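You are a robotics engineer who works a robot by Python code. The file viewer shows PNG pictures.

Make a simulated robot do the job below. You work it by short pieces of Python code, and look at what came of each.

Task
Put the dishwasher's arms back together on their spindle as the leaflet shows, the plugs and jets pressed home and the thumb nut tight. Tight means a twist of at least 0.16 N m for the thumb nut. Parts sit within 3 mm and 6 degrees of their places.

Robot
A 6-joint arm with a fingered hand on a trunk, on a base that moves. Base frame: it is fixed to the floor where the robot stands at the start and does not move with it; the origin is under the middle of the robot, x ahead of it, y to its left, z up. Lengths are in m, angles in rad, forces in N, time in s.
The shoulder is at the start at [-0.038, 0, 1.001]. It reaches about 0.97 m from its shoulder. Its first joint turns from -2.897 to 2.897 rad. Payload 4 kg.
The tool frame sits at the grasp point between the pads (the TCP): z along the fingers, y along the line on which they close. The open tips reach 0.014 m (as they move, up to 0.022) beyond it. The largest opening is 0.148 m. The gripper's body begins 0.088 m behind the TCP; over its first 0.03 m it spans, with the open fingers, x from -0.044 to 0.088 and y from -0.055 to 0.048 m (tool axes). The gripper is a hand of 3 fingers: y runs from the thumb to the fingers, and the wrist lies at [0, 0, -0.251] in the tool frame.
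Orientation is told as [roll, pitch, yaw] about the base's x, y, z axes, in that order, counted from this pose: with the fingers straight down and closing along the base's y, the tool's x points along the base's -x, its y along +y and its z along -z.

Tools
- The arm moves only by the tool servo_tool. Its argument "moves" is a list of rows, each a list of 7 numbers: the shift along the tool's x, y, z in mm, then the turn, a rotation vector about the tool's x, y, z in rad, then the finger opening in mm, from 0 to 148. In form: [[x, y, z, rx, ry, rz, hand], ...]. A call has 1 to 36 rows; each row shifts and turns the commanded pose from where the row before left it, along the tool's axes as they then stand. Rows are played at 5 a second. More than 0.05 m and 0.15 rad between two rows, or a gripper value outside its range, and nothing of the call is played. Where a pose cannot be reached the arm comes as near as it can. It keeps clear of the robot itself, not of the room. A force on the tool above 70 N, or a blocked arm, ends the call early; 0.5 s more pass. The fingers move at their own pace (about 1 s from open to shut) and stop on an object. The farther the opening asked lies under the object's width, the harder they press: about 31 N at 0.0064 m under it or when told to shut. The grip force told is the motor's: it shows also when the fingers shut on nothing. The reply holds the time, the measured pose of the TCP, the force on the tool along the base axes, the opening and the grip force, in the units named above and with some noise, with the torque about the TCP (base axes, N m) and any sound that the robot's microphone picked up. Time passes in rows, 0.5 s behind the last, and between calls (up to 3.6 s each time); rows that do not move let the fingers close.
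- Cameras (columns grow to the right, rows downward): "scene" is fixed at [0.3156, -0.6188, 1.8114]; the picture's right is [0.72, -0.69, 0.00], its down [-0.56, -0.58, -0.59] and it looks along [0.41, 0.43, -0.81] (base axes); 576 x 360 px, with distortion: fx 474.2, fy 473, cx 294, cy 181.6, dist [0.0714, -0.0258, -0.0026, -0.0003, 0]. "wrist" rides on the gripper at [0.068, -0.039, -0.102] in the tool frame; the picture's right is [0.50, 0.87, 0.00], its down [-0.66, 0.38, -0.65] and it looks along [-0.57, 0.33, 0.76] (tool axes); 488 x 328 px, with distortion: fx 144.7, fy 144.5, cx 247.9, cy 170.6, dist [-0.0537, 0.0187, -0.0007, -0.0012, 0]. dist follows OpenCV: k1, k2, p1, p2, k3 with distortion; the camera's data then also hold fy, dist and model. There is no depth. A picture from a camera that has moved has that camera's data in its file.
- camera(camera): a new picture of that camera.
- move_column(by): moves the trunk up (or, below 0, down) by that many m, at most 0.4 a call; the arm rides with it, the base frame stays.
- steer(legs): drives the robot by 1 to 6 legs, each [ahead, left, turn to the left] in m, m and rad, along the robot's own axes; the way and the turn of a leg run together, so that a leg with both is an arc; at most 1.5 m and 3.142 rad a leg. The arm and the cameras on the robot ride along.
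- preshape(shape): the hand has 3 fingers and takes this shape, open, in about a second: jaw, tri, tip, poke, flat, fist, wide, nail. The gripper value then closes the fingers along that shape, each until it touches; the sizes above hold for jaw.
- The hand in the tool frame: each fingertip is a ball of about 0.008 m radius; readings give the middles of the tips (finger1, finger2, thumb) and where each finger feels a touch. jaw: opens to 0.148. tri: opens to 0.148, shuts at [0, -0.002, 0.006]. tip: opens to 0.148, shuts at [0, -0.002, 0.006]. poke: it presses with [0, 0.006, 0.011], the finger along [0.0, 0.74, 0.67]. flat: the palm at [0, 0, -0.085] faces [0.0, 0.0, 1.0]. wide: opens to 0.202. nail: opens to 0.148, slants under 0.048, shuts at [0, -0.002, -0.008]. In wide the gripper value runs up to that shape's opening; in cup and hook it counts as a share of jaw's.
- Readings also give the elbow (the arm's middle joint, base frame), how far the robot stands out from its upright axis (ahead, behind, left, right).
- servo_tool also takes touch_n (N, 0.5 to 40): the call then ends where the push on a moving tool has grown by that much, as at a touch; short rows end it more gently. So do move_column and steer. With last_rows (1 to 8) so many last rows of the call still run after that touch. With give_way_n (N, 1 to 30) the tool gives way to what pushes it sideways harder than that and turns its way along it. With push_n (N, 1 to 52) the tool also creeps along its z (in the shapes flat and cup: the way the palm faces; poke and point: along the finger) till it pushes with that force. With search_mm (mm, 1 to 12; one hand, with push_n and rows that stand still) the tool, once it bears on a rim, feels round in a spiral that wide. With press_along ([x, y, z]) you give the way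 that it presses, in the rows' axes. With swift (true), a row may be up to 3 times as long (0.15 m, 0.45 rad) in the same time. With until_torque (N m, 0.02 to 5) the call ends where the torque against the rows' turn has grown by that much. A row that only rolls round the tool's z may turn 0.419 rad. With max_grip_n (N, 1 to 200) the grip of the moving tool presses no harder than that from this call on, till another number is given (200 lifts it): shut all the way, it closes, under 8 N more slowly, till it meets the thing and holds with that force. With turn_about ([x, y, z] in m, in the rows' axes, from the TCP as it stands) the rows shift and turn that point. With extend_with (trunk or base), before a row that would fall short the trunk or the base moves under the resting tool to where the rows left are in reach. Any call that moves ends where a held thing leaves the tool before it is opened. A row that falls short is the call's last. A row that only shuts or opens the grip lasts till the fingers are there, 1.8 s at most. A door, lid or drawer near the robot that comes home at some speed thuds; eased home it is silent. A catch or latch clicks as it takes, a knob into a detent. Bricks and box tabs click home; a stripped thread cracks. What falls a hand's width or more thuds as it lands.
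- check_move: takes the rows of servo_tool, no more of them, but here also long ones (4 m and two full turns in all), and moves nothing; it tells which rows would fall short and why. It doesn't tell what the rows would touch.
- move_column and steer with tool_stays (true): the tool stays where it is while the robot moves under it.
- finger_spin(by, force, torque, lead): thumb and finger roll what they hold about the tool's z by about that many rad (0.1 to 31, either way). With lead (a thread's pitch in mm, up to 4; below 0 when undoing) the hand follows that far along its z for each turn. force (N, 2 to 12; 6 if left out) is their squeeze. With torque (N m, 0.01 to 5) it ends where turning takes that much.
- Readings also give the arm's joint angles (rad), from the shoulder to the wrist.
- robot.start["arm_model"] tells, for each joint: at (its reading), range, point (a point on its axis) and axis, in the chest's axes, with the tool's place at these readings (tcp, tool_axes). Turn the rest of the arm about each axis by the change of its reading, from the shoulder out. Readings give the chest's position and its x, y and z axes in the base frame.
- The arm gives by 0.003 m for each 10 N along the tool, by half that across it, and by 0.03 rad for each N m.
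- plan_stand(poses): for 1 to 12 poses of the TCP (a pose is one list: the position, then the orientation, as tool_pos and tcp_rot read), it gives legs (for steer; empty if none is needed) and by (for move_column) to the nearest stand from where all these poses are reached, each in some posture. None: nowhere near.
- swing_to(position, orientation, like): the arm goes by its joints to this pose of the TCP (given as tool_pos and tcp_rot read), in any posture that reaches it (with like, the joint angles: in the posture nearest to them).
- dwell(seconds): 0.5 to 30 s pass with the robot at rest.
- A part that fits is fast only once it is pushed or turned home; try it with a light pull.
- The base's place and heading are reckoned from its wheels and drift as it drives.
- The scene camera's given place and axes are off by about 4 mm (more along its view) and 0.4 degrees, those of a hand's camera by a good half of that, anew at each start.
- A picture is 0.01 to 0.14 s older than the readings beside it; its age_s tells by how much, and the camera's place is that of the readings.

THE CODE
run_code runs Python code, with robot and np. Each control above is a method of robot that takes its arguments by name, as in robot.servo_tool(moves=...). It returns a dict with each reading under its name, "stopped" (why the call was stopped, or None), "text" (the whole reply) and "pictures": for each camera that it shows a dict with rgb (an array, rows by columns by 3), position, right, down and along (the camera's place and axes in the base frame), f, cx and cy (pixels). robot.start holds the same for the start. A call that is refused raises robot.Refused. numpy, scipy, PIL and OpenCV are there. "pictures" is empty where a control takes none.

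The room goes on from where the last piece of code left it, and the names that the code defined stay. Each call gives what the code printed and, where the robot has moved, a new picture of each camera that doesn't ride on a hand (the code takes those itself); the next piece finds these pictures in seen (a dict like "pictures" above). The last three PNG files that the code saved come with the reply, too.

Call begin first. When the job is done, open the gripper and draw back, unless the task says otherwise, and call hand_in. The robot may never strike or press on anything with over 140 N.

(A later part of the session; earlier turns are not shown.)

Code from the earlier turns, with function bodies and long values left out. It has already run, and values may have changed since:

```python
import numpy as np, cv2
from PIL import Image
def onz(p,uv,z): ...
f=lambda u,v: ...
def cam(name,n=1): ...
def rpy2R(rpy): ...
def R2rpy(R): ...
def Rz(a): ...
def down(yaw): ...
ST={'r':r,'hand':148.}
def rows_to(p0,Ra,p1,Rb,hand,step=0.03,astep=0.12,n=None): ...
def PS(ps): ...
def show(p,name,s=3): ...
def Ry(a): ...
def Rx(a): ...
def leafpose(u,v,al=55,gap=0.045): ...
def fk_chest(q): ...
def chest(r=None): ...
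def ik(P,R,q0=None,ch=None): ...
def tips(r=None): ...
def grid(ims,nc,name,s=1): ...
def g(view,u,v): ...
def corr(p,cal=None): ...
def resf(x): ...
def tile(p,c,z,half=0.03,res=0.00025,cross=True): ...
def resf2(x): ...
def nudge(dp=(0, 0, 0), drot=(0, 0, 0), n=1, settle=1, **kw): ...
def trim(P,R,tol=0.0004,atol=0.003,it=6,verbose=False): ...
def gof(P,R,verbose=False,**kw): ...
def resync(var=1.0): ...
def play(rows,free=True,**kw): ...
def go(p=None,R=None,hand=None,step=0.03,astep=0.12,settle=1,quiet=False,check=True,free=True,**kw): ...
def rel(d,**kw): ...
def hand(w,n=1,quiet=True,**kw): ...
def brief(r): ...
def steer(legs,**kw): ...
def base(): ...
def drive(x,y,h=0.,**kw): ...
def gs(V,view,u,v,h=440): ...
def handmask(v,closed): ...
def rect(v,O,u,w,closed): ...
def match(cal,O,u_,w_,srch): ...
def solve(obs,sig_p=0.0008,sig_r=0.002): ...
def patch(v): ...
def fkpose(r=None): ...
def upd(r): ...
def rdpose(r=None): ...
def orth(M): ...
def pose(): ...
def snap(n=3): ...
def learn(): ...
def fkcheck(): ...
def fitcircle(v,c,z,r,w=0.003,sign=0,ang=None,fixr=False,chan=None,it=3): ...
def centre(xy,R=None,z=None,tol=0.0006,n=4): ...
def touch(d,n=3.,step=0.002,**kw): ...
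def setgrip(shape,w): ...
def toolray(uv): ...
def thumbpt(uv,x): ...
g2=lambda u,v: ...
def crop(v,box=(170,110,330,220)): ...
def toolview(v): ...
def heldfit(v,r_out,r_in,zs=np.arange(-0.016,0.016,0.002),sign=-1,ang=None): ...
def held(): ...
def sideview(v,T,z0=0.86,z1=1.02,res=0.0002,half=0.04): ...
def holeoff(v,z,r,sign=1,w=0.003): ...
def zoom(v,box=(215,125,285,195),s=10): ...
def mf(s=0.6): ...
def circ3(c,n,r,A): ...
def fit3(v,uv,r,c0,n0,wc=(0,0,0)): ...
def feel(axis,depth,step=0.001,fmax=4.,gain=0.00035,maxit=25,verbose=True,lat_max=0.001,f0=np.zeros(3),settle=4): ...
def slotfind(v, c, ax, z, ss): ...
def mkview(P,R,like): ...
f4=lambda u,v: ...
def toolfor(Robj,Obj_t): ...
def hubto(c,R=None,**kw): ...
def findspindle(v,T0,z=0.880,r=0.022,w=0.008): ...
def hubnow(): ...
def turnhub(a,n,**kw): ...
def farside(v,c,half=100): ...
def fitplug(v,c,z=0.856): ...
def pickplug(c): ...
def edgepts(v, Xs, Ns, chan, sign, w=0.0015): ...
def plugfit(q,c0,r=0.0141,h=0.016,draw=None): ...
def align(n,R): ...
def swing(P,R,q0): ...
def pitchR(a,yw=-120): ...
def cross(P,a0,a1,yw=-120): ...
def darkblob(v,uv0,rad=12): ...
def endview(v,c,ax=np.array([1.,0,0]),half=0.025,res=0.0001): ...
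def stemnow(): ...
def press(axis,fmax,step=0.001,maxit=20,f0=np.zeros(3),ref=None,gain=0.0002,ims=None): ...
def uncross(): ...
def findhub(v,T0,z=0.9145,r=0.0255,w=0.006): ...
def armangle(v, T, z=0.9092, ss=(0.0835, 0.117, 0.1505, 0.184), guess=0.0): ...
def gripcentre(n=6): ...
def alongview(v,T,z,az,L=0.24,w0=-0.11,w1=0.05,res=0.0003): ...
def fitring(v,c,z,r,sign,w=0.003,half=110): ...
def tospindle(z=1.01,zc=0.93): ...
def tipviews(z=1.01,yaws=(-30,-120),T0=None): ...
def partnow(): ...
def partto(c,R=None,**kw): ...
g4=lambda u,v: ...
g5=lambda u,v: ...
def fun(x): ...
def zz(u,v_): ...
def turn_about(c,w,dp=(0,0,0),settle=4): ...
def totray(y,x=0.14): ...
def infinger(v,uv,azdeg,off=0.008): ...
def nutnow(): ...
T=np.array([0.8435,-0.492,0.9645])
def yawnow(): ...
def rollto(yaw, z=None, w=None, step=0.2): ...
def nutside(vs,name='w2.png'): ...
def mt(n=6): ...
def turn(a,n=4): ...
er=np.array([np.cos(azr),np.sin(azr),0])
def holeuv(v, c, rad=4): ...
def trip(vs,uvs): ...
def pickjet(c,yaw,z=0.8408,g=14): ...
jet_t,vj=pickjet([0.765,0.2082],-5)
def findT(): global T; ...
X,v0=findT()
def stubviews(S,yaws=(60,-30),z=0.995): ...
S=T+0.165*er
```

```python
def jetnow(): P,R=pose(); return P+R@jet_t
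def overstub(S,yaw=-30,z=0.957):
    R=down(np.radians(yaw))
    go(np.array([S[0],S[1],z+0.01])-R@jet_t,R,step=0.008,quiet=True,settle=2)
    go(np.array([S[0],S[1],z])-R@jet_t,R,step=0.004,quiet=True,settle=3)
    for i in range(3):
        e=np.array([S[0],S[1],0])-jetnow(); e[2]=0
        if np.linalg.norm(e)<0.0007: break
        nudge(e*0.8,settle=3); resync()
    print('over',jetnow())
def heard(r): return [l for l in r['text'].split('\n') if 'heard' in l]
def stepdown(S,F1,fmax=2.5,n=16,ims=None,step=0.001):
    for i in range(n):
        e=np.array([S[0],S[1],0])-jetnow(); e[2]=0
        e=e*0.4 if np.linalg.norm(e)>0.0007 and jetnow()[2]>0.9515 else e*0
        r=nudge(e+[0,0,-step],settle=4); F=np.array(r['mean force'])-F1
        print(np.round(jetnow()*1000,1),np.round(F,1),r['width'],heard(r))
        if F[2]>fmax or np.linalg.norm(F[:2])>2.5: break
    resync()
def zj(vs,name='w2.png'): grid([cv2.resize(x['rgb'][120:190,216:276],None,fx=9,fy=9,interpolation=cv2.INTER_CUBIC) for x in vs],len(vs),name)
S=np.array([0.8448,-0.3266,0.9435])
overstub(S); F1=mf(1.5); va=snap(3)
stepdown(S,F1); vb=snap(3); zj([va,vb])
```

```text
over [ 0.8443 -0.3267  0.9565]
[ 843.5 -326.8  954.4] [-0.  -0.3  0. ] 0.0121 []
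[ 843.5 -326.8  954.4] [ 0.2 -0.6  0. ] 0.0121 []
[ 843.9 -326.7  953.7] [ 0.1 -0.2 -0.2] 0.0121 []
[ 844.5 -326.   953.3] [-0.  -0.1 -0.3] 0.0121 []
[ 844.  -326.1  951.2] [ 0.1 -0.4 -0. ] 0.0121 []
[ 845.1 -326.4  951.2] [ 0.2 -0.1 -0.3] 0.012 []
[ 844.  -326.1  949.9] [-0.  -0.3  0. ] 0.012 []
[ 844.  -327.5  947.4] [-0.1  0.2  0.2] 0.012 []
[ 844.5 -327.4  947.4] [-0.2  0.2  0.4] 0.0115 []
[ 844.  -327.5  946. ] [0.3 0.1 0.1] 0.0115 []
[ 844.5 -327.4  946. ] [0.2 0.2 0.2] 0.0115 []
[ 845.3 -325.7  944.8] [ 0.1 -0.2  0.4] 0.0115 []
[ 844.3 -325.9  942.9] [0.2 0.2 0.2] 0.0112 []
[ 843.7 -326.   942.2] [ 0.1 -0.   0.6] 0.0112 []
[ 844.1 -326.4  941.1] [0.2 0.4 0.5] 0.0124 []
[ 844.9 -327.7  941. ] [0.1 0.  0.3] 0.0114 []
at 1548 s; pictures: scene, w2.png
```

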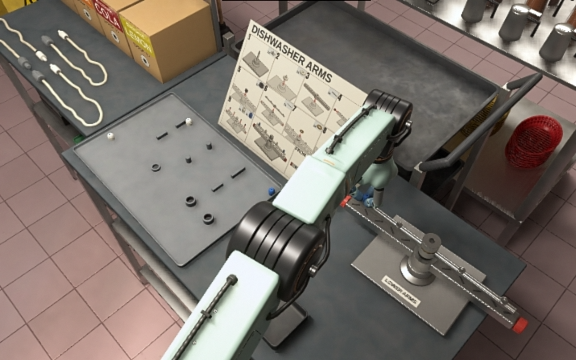

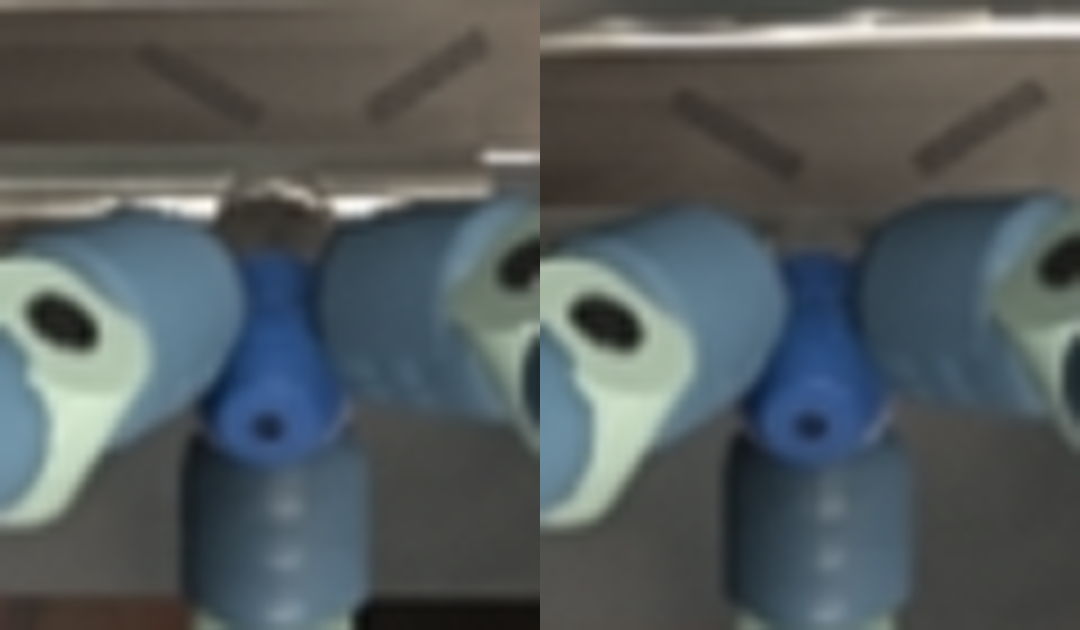

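```python
Image.fromarray(np.vstack([alongview(x,T,0.9435,90.5,L=0.2,w0=-0.05,w1=0.04,res=0.00025) for x in (va,vb)])).save('w.png')
stepdown(S,F1,n=6); vc=snap(3); zj([va,vb,vc])
show(vc,'w3.png',3)
```

```text
[ 844.9 -327.7  941. ] [0.3 0.1 0.2] 0.0121 []
[ 844.  -325.8  939.1] [0.  0.8 0.4] 0.012 []
[ 844.9 -327.   937.9] [0.2 1.8 0.5] 0.0121 []
[ 843.9 -327.1  936.3] [0.2 2.1 1.2] 0.0116 []
[ 844.9 -326.9  936.6] [0.1 2.6 1.8] 0.0117 []
at 1556 s; pictures: scene, w.png, w2.png, w3.png
```

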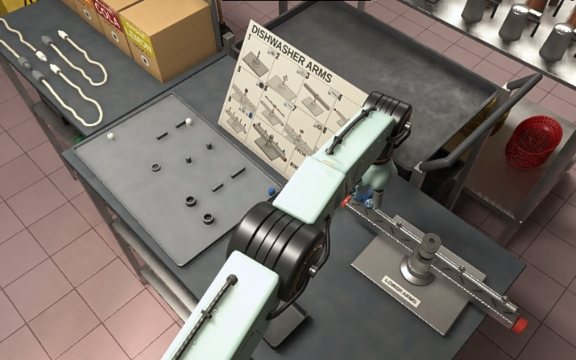

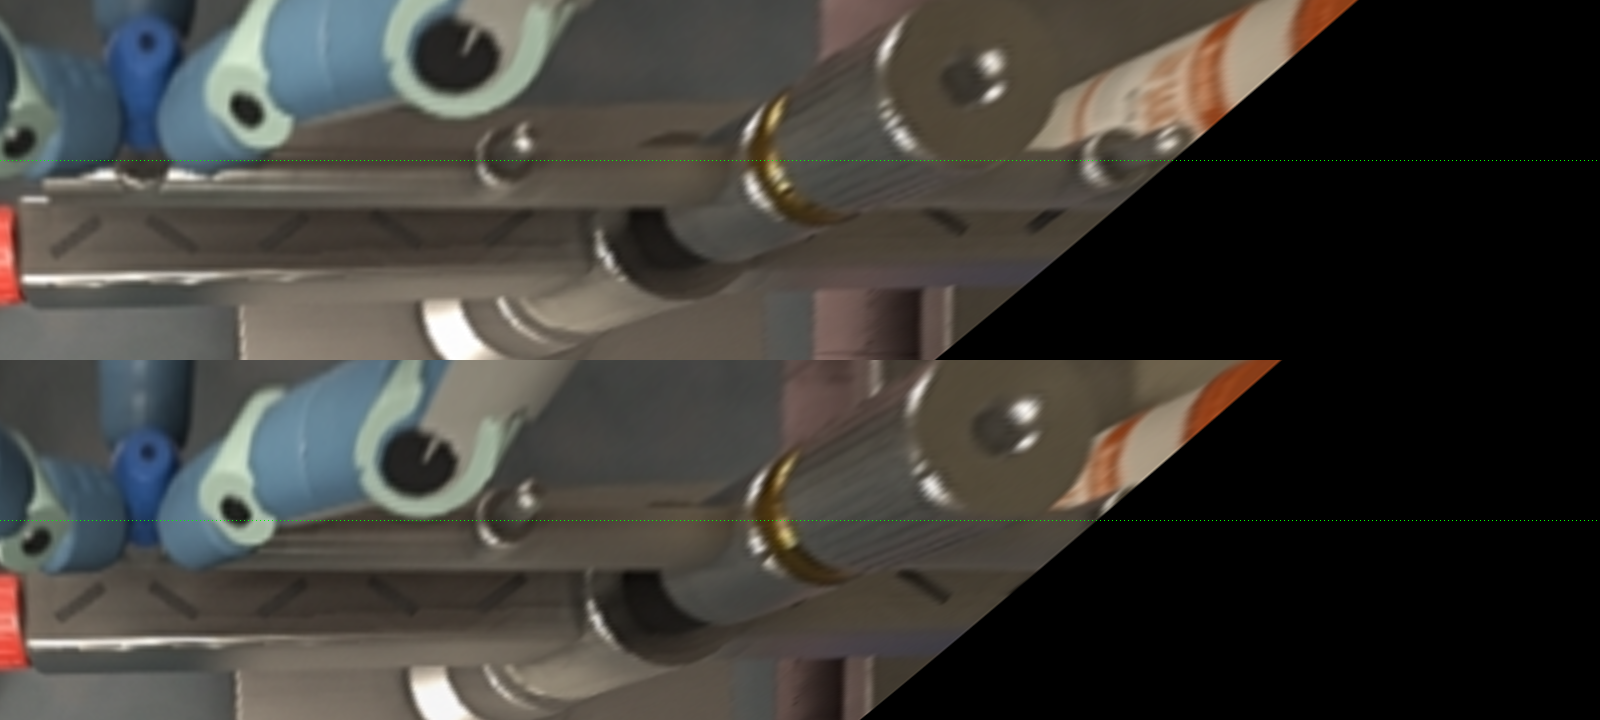

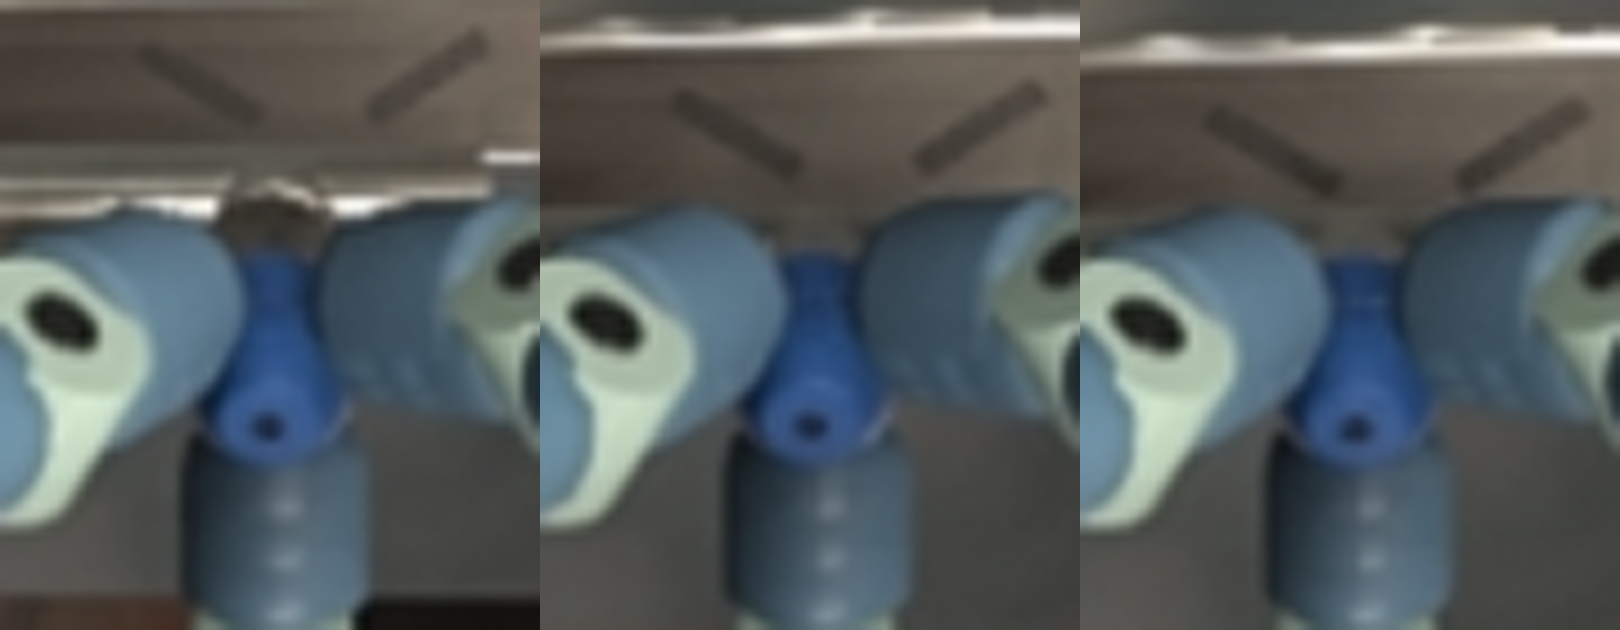

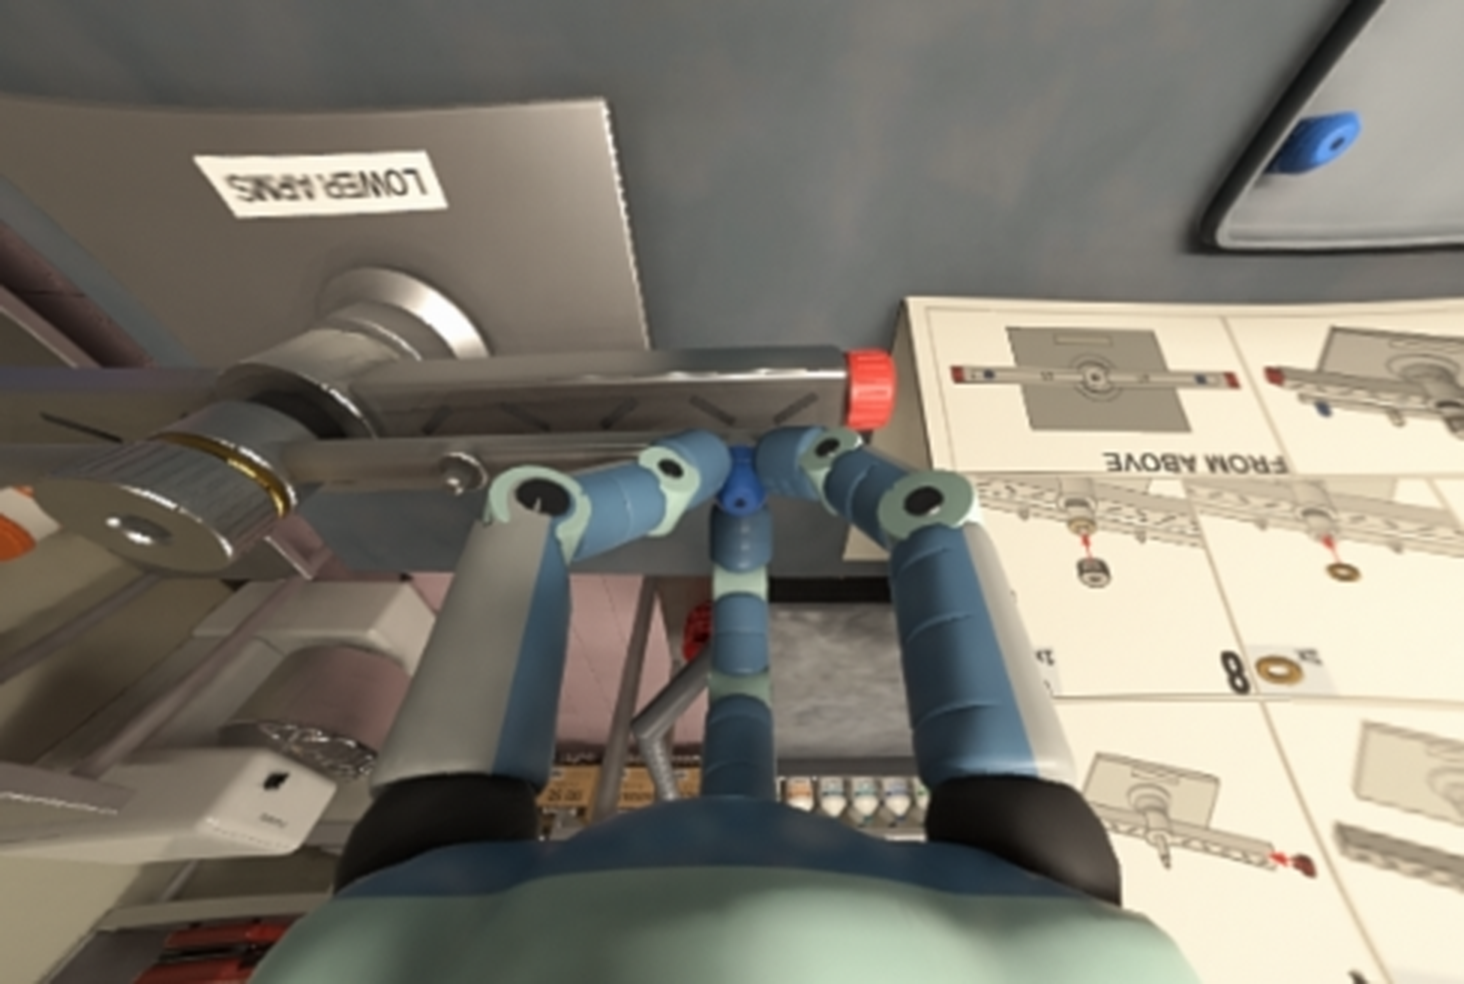

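```python
r=turn_about(jetnow()+[0,0,0.005],[-np.radians(2),0,0],dp=(0,0.0007,0)); print(jetnow(),np.array(r['mean force'])-F1)
def pressjet(F1,fmax,maxit=14,step=0.001):
    F=mf(0.6)-F1
    for i in range(maxit):
        if F[2]>fmax: break
        lat=np.r_[F[:2]*0.0003,0] if np.linalg.norm(F[:2])>0.8 else np.zeros(3)
        if np.linalg.norm(lat)>0.0007: lat*=0.0007/np.linalg.norm(lat)
        r=nudge(lat+[0,0,-step],settle=3); F=np.array(r['mean force'])-F1
        print(np.round(jetnow()*1000,1),np.round(F,1),r['width'],r['gripper_force'],np.round([t[2] if t else np.nan for t in r['touch']],4) if r.get('touch') else None,heard(r),r['stopped'])
        if heard(r) or r['stopped']: break
    resync(); return r
r=pressjet(F1,8)
vd=snap(3); zj([va,vc,vd]); show(vd,'w3.png',3)
```

```text
[ 0.8446 -0.3263  0.9368] [ 0.01 -0.28  0.82]
[ 844.4 -326.4  936.2] [ 0.3 -0.   2.2] 0.0118 13.9 [0.0046 0.0051 0.0052] [] None
[ 844.3 -326.4  936.2] [ 0.1 -0.   2.5] 0.0118 14.4 [0.0046 0.0053 0.0051] [] None
[ 844.2 -326.2  933.8] [0.2 0.1 2.6] 0.0118 14.2 [0.0045 0.005  0.0053] ['heard: snap'] None
at 1562 s; pictures: scene, w2.png, w3.png
```

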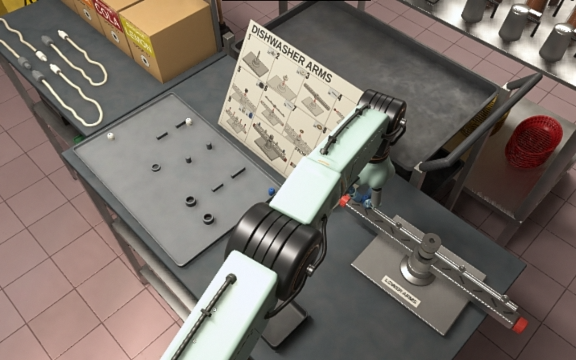

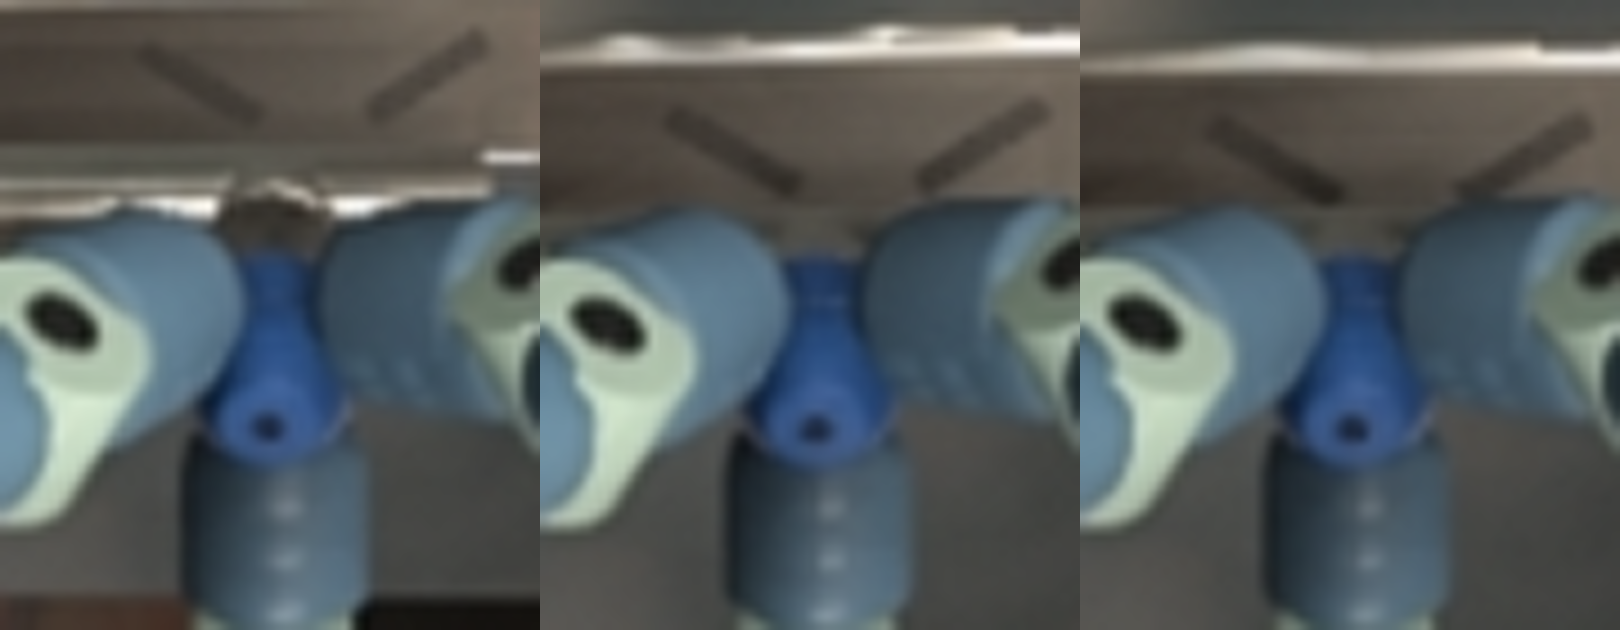

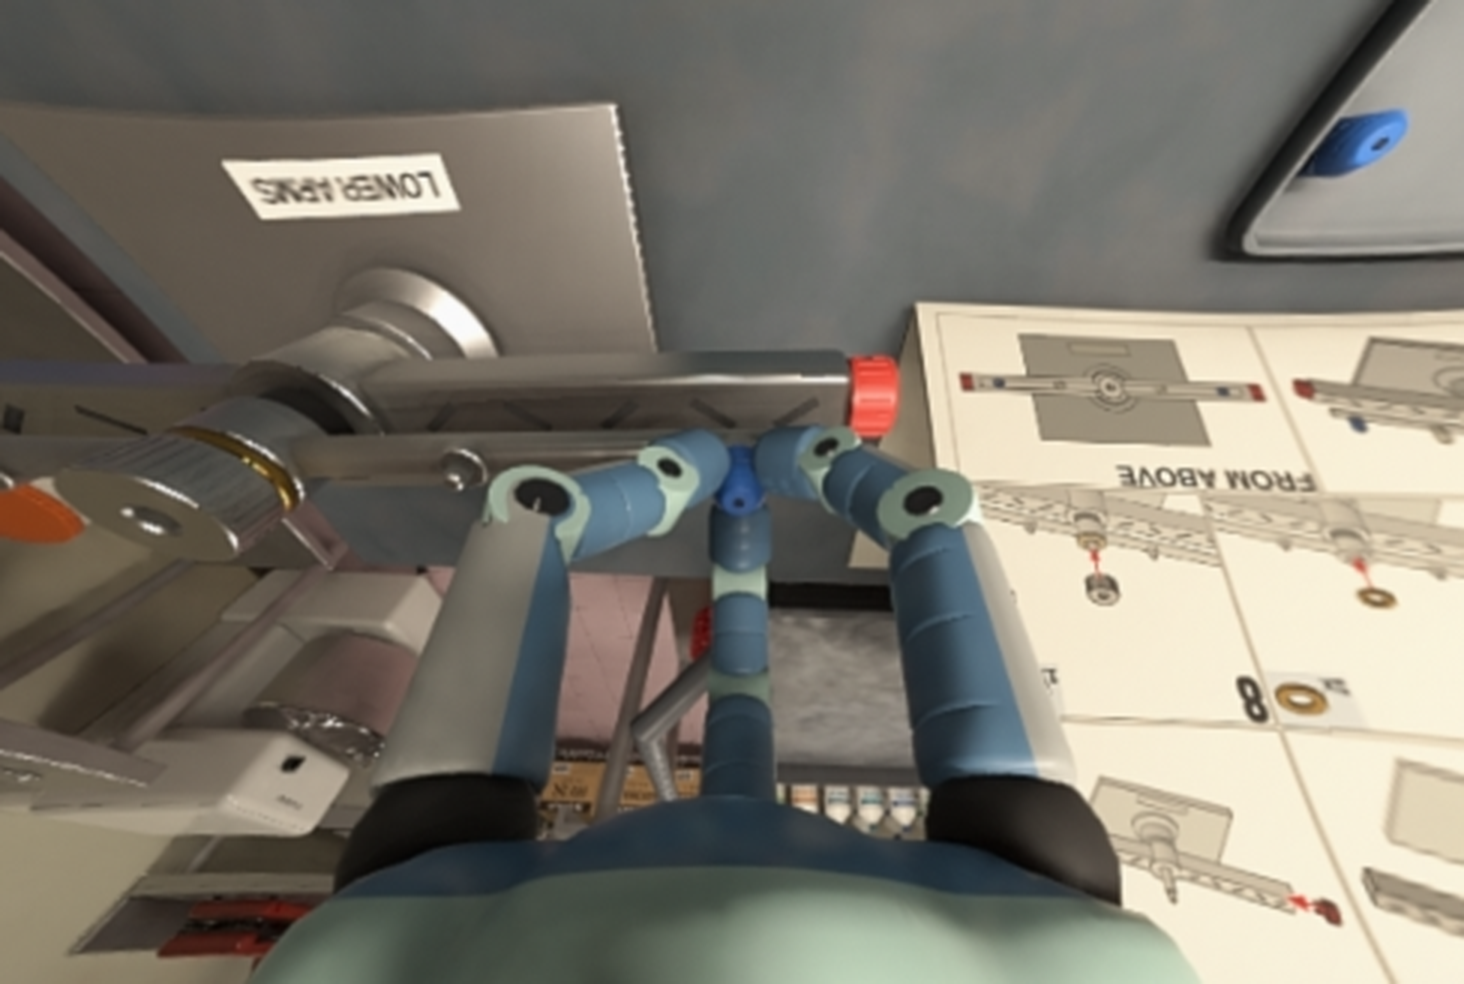

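```python
r=pressjet(F1,4.5,maxit=4)
def liftjet(F1,ztop=0.9525,fpull=1.3,roll=0.):
    for i in range(16):
        z=jetnow()[2]
        if z>ztop: break
        F=np.array(ST['r']['mean force'])-F1
        lat=np.r_[np.clip(F[:2]*0.0003,-0.0007,0.0007),0] if np.linalg.norm(F[:2])>0.7 else np.zeros(3)
        tilt=np.arcsin(pose()[1][1,2])   # y part of the tool's z
        want=np.clip((z+0.002-0.9435)/0.165*roll,-0.04,0.04)
        r=turn_about(jetnow()+[0,0,0.005],[float(np.clip(want-tilt,-0.012,0.012)),0,0],dp=lat+[0,0,0.002]); F=np.array(r['mean force'])-F1
        print(np.round(jetnow()*1000,1),np.round(F,1),r['width'],r['tcp_rot'],heard(r))
        if F[2]<-fpull: break
liftjet(F1,roll=1.)
ve=snap(3); zj([va,vd,ve])
```

```text
[ 844.7 -326.1  933.4] [-0.4  0.6  3.8] 0.0117 13.9 [0.0044 0.0053 0.0045] [] None
[ 844.3 -326.3  933.1] [0.1 0.3 4.1] 0.0117 13.8 [0.0053 0.0055 0.0055] [] None
[ 844.6 -326.2  932.5] [-0.1 -0.   5.8] 0.0118 14.4 [0.0047 0.0043 0.0049] [] None
[ 845.4 -326.   934.1] [-0.2  1.4  3.9] 0.0117 [-0.033, -0.019, -0.522] []
[ 844.5 -326.3  934.8] [ 0.2 -0.1  2.1] 0.0117 [-0.035, -0.018, -0.523] []
[ 844.3 -325.   935.4] [-0.1 -1.7  0.8] 0.0115 [-0.035, -0.018, -0.523] []
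[ 843.7 -326.   938.6] [ 0.2 -0.4  0.2] 0.0122 [-0.033, -0.017, -0.522] []
[ 844.5 -326.3  939.9] [-0.2  1.2  0.3] 0.0121 [-0.023, -0.01, -0.522] []
[ 843.9 -326.1  941.3] [ 0.3 -1.  -0.1] 0.0123 [-0.014, -0.006, -0.523] []
[ 843.5 -326.1  943.1] [ 0.4 -0.  -0.5] 0.0125 [-0.002, 0.002, -0.525] []
[ 844.1 -327.1  946.6] [ 0.1 -0.1 -0.6] 0.0117 [0.006, 0.006, -0.523] []
[ 844.2 -326.3  948.1] [ 0.3 -0.5 -0.4] 0.0115 [0.017, 0.012, -0.523] []
[ 843.4 -326.4  951.1] [ 0.1  0.2 -0.5] 0.012 [0.026, 0.017, -0.522] []
[ 844.4 -327.3  951.7] [ 0.4 -0.7 -1.5] 0.0119 [0.031, 0.02, -0.521] []
at 1583 s; pictures: scene, w2.png
```

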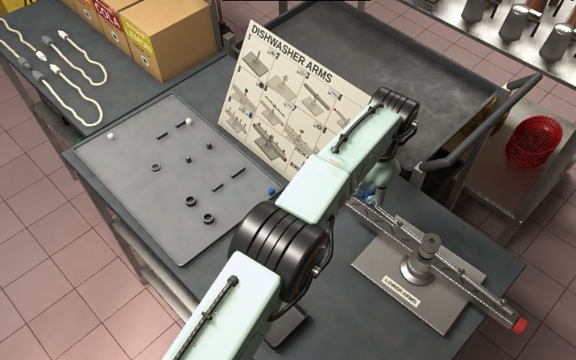

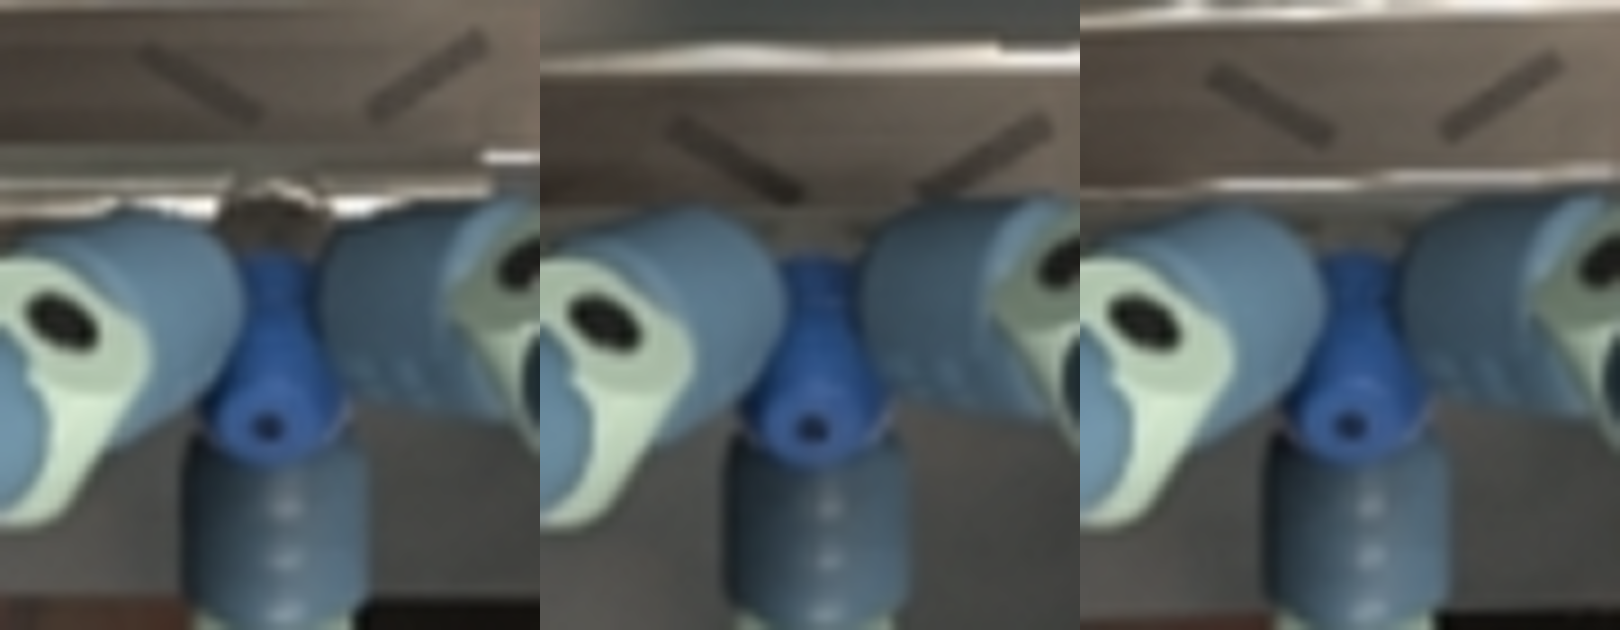

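```python
def jetto(c,R,**kw): return go(np.array(c)-R@jet_t,R,**kw)
r=jetto([0.8445,-0.3266,0.9433],down(np.radians(-30)),step=0.002,astep=0.01,settle=4,touch_n=4); print(jetnow())
r=jetto([0.8388,-0.3268,0.9433],down(np.radians(-28)),step=0.001,settle=4,touch_n=4); print(jetnow())
def letgo(w=30):
    r=hand(8,2,max_grip_n=3); r=hand(w,3); print(held(),r['wrist_force']); resync()
    va=snap(4)
    rel([0,0,0.035],step=0.005,quiet=True,settle=2); return va
va=letgo()
go([T[0],T[1],1.04],down(np.radians(-30)),step=0.02,quiet=True,settle=2); v=snap(4)
a=alongview(v,T,0.9435,92.7,L=0.24,w0=-0.05,w1=0.03); c=alongview(v,T,0.826,92.7,L=0.24,w0=-0.11,w1=-0.04)
Image.fromarray(np.vstack([a,c])).save('w.png')
Image.fromarray(sideview(va,[0.8388,-0.3268],0.91,0.98,0.00008,0.025)).save('w2.png')
```

```text
clock=1584.9 tool_pos=[0.845, -0.3261, 0.9594] tcp_rot=[0.003, 0.004, -0.524] wrist_force=[-0.2, 0.4, -0.5] mean force=[0.12, -0.28, -0.11] wrist_torque=[0.0, 0.02, 0.05] width=0.012 gripper_force=13.8 | stopped: None
   > touch: [[0.0077, 0.0046, 0.0061], [-0.0073, 0.0045, 0.0053], [-0.0005, -0.0079, 0.0046]]
[ 0.8446 -0.3261  0.9441]
clock=1587.4 tool_pos=[0.8386, -0.3278, 0.9588] tcp_rot=[0.001, 0.0, -0.488] wrist_force=[-0.4, 1.2, 0.9] mean force=[-0.16, 0.76, -0.08] wrist_torque=[-0.03, 0.0, 0.0] width=0.012 gripper_force=14.1 | stopped: None
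   > touch: [[0.0071, 0.0047, 0.005], [-0.0075, 0.0039, 0.0054], [0.0007, -0.0077, 0.0041]]
[ 0.8389 -0.3275  0.9441]
(0.0304, 0.1, None) [-0.4, 0.8, 1.0]
at 1594 s; pictures: scene, w.png, w2.png
```

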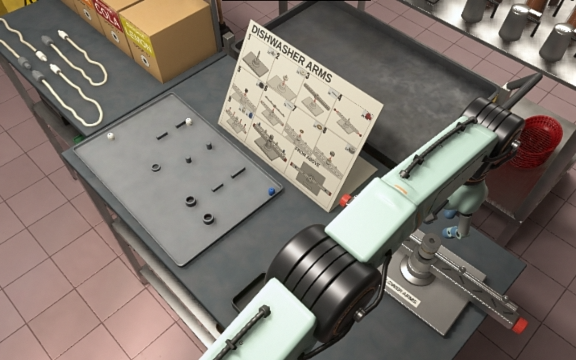

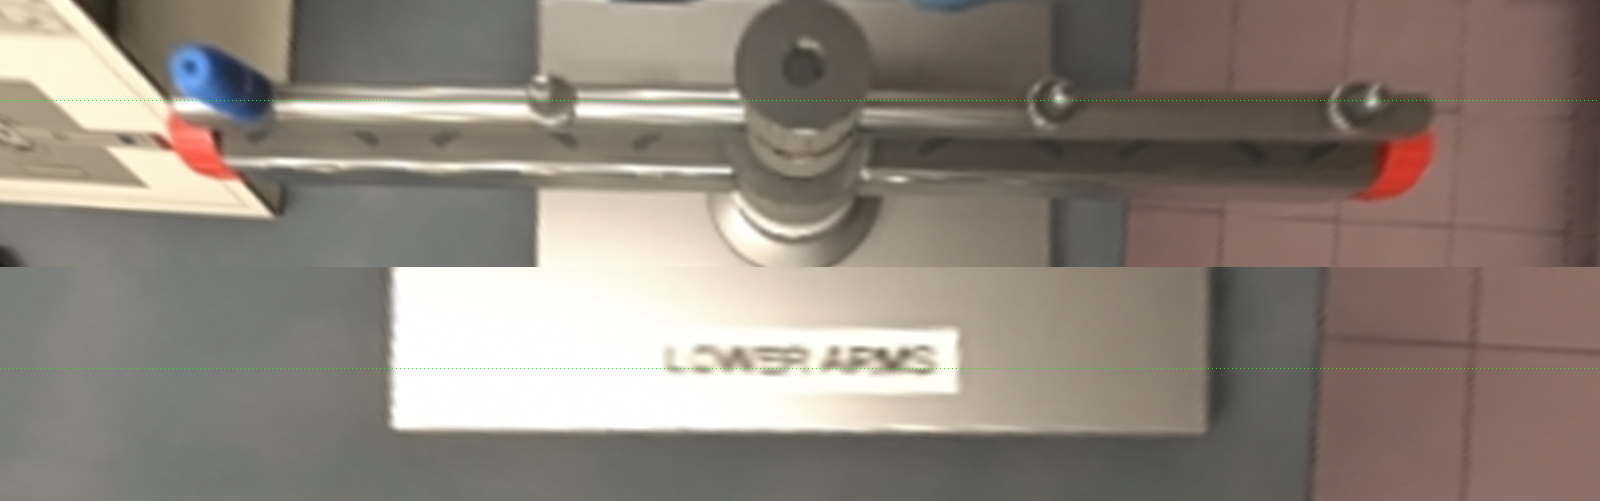

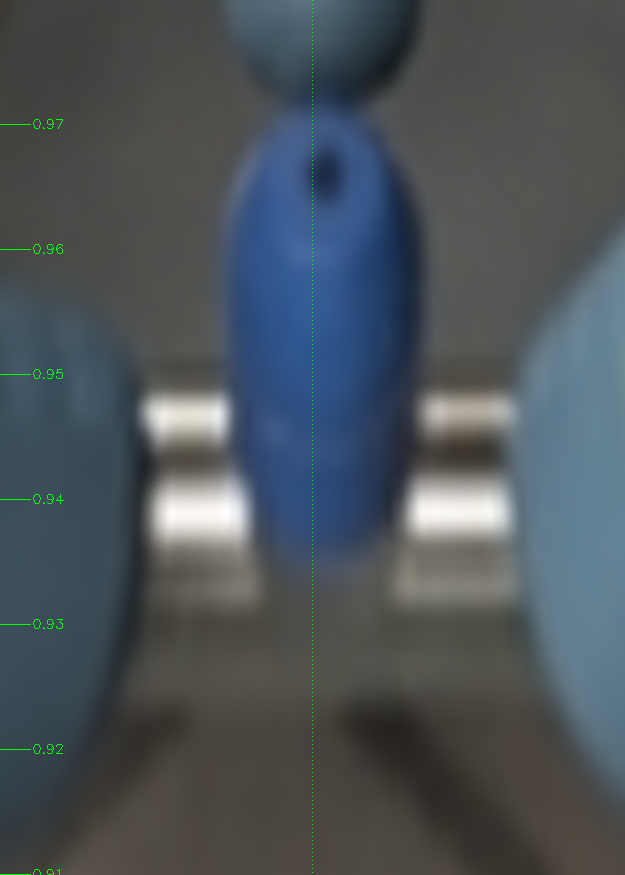

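```python
totray(0.24)
hand(70,1,max_grip_n=14)
def sightjet(c,yaws=(-120,-30),z=0.885,first=8):
    V=[]
    for yw in yaws:
        go([c[0]-0.004,c[1],z],down(np.radians(yw)),step=0.025,quiet=True,settle=2); V.append(snap(5))
    X=trip(V,[holeuv(v,np.array([c[0],c[1],0.8452]),first) for v in V])
    print('jet top',X)
    grid([tile(v,X,0.8452,0.05,0.00017) for v in V]+[tile(v,X,0.836,0.05,0.00017) for v in V],len(V),'t.png')
    return X,V
W1,V=sightjet([0.765,0.241],first=7)
```

```text
dt 6.7 base [0.1405, 0.2725, 0.007] [0.526, 0.26, 0.35, 0.26] [-0.309, 0.008]
clock=1603.6 tool_pos=[0.6046, 0.2682, 1.0108] tcp_rot=[0.002, 0.0, -1.048] wrist_force=[-0.2, -0.6, -0.6] wrist_torque=[-0.01, -0.03, -0.01] width=0.0304 gripper_force=0.0 | stopped: None
[0.1405 0.2725 0.007 ]
jet top [0.7692 0.2375 0.847 ]
at 1610 s; pictures: scene, t.png
```

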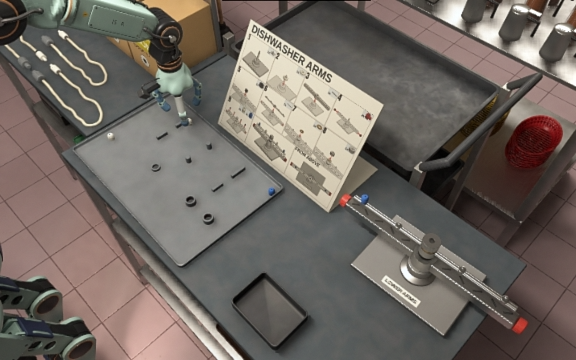

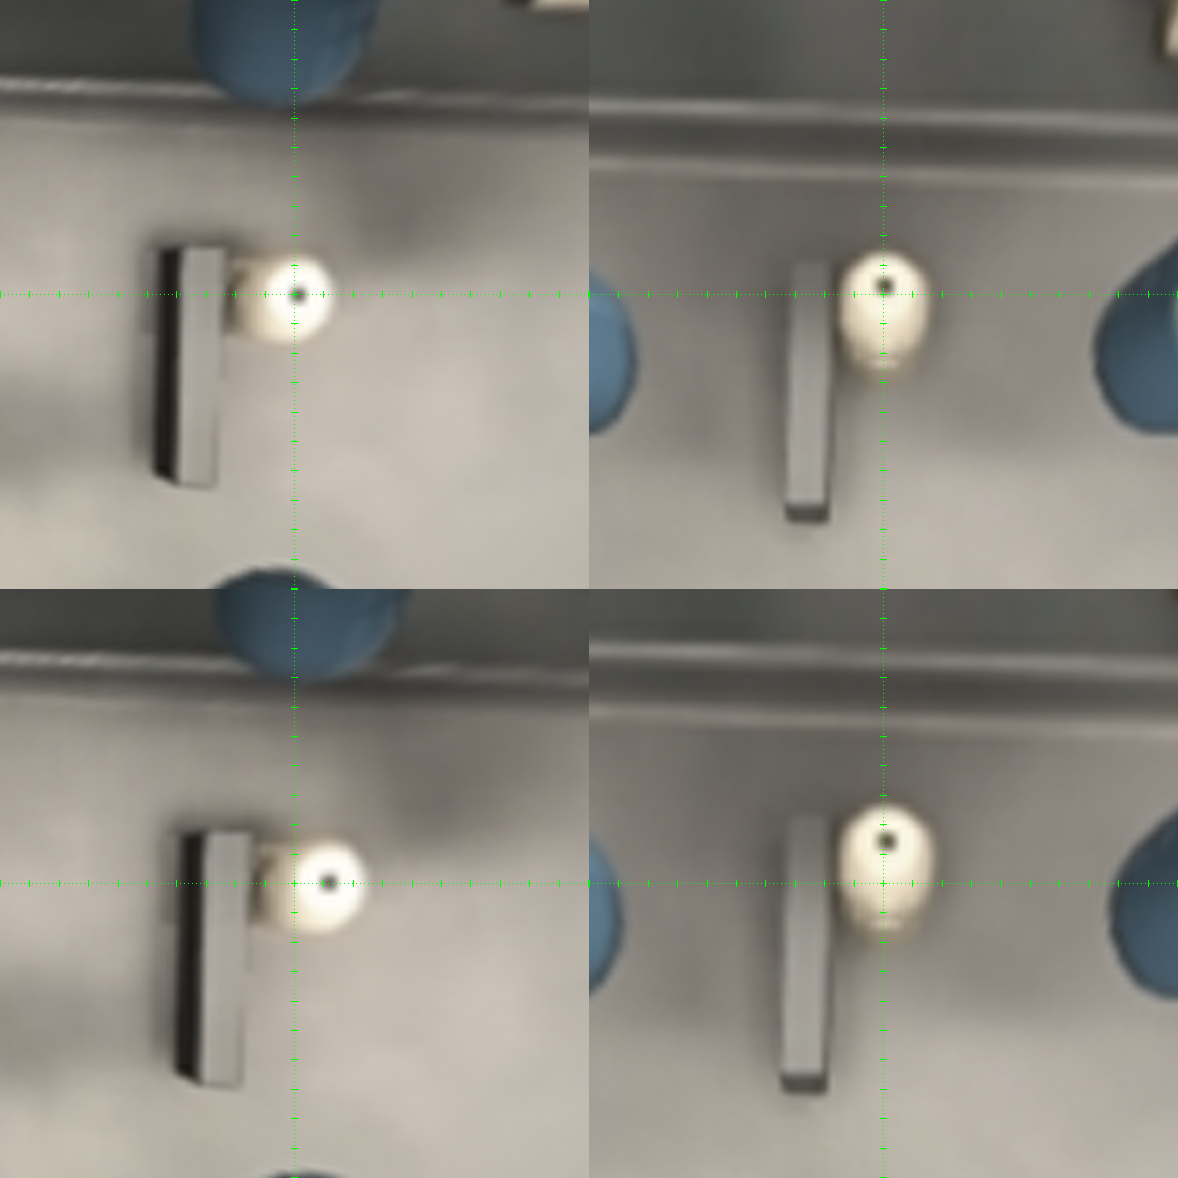

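```python
W1=np.array([0.7692,0.2373,0.8452])
go([0.765,0.24,0.90],down(np.radians(10)),quiet=True)
upd(robot.preshape(shape='poke')); ST['hand']=0.; upd(robot.dwell(seconds=1.0))
Rp=down(np.radians(70))
def ballnow(): P,R=pose(); return P+R@tips()[2]
def ballto(xy,z,**kw):
    tp=np.array([0.0003,0.0003,0.006]); return go(np.array([xy[0],xy[1],z])-Rp@tp,Rp,**kw)
ballto(W1[:2]+[0.0205,0.004],0.87,quiet=True,settle=2)
r=ballto(W1[:2]+[0.0205,0.004],0.856,step=0.004,quiet=True,settle=3); print(ballnow(),tips())
va=snap(3); print(onz(va,holeuv(va,W1),0.8452))
r=ballto(W1[:2]+[0.0205,0.004],0.8345,step=0.0015,settle=3,touch_n=2); print(ballnow())
vb=snap(3); print(onz(vb,holeuv(vb,W1),0.8452))
grid([cv2.resize(x['rgb'][110:200,206:306],None,fx=8,fy=8,interpolation=cv2.INTER_CUBIC) for x in (va,vb)],2,'w2.png')
```

```text
[0.7914 0.2411 0.8549] [[ 0.0167  0.0097 -0.0313]
 [-0.0172  0.0102 -0.0322]
 [ 0.0002 -0.0004  0.006 ]]
[0.7711 0.237  0.8452]
clock=1621.5 tool_pos=[0.7899, 0.2426, 0.8414] tcp_rot=[-0.005, 0.005, 1.227] wrist_force=[-0.6, 0.2, -0.8] mean force=[-0.2, 0.14, -0.08] wrist_torque=[-0.01, 0.02, 0.02] width=0.0 gripper_force=0.1 | stopped: None
[0.7897 0.2411 0.834 ]
[0.7702 0.2362 0.8452]
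at 1622 s; pictures: scene, w2.png
```

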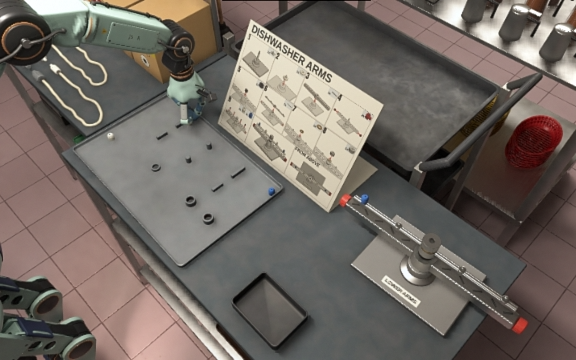

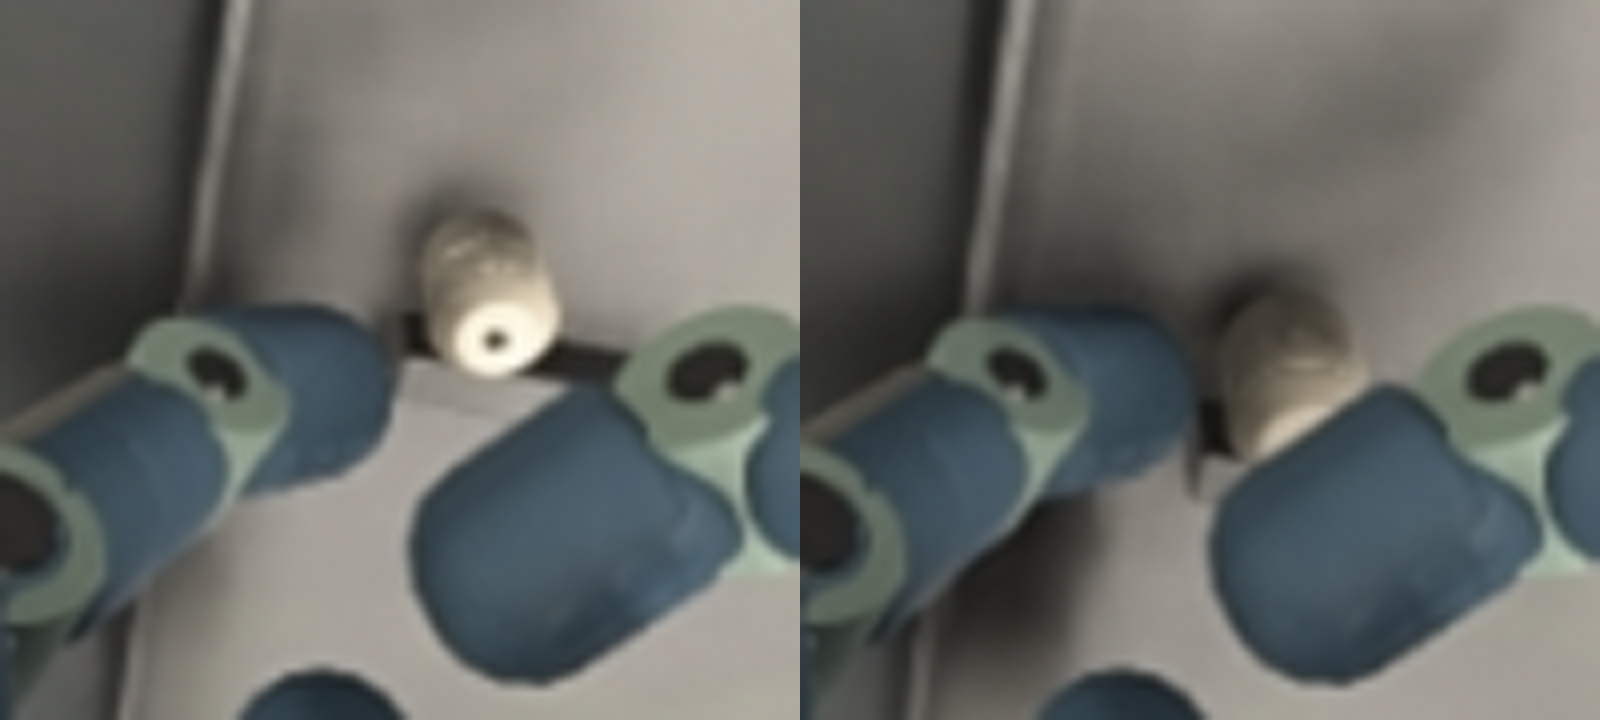

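```python
ims=[vb]
for d in [(0.0165,0.0035),(0.0125,0.001),(0.008,0.0001),(0.002,0.0001),(-0.004,0.0001)]:
    r=ballto(W1[:2]+np.array(d),0.834,step=0.001,settle=3,touch_n=2.5,quiet=True); print(ballnow()-np.r_[W1[:2],0],r['mean force'])
    ims.append(snap(3))
    if r['stopped']: break
grid([tile(x,W1+[-0.01,0,0],0.826,0.03,0.00012) for x in ims],3,'t.png')
```

```text
[0.0169 0.0024 0.8356] [-0.25, -0.03, 0.32]
[0.0131 0.0012 0.8332] [0.04, 0.11, -0.1]
[0.0086 0.0013 0.8345] [-0.22, -0.37, -0.24]
[0.0032 0.0006 0.8353] [-0.23, -0.2, 0.16]
[-0.0031 -0.0018  0.8335] [-0.26, -0.04, 0.13]
at 1631 s; pictures: scene, t.png
```

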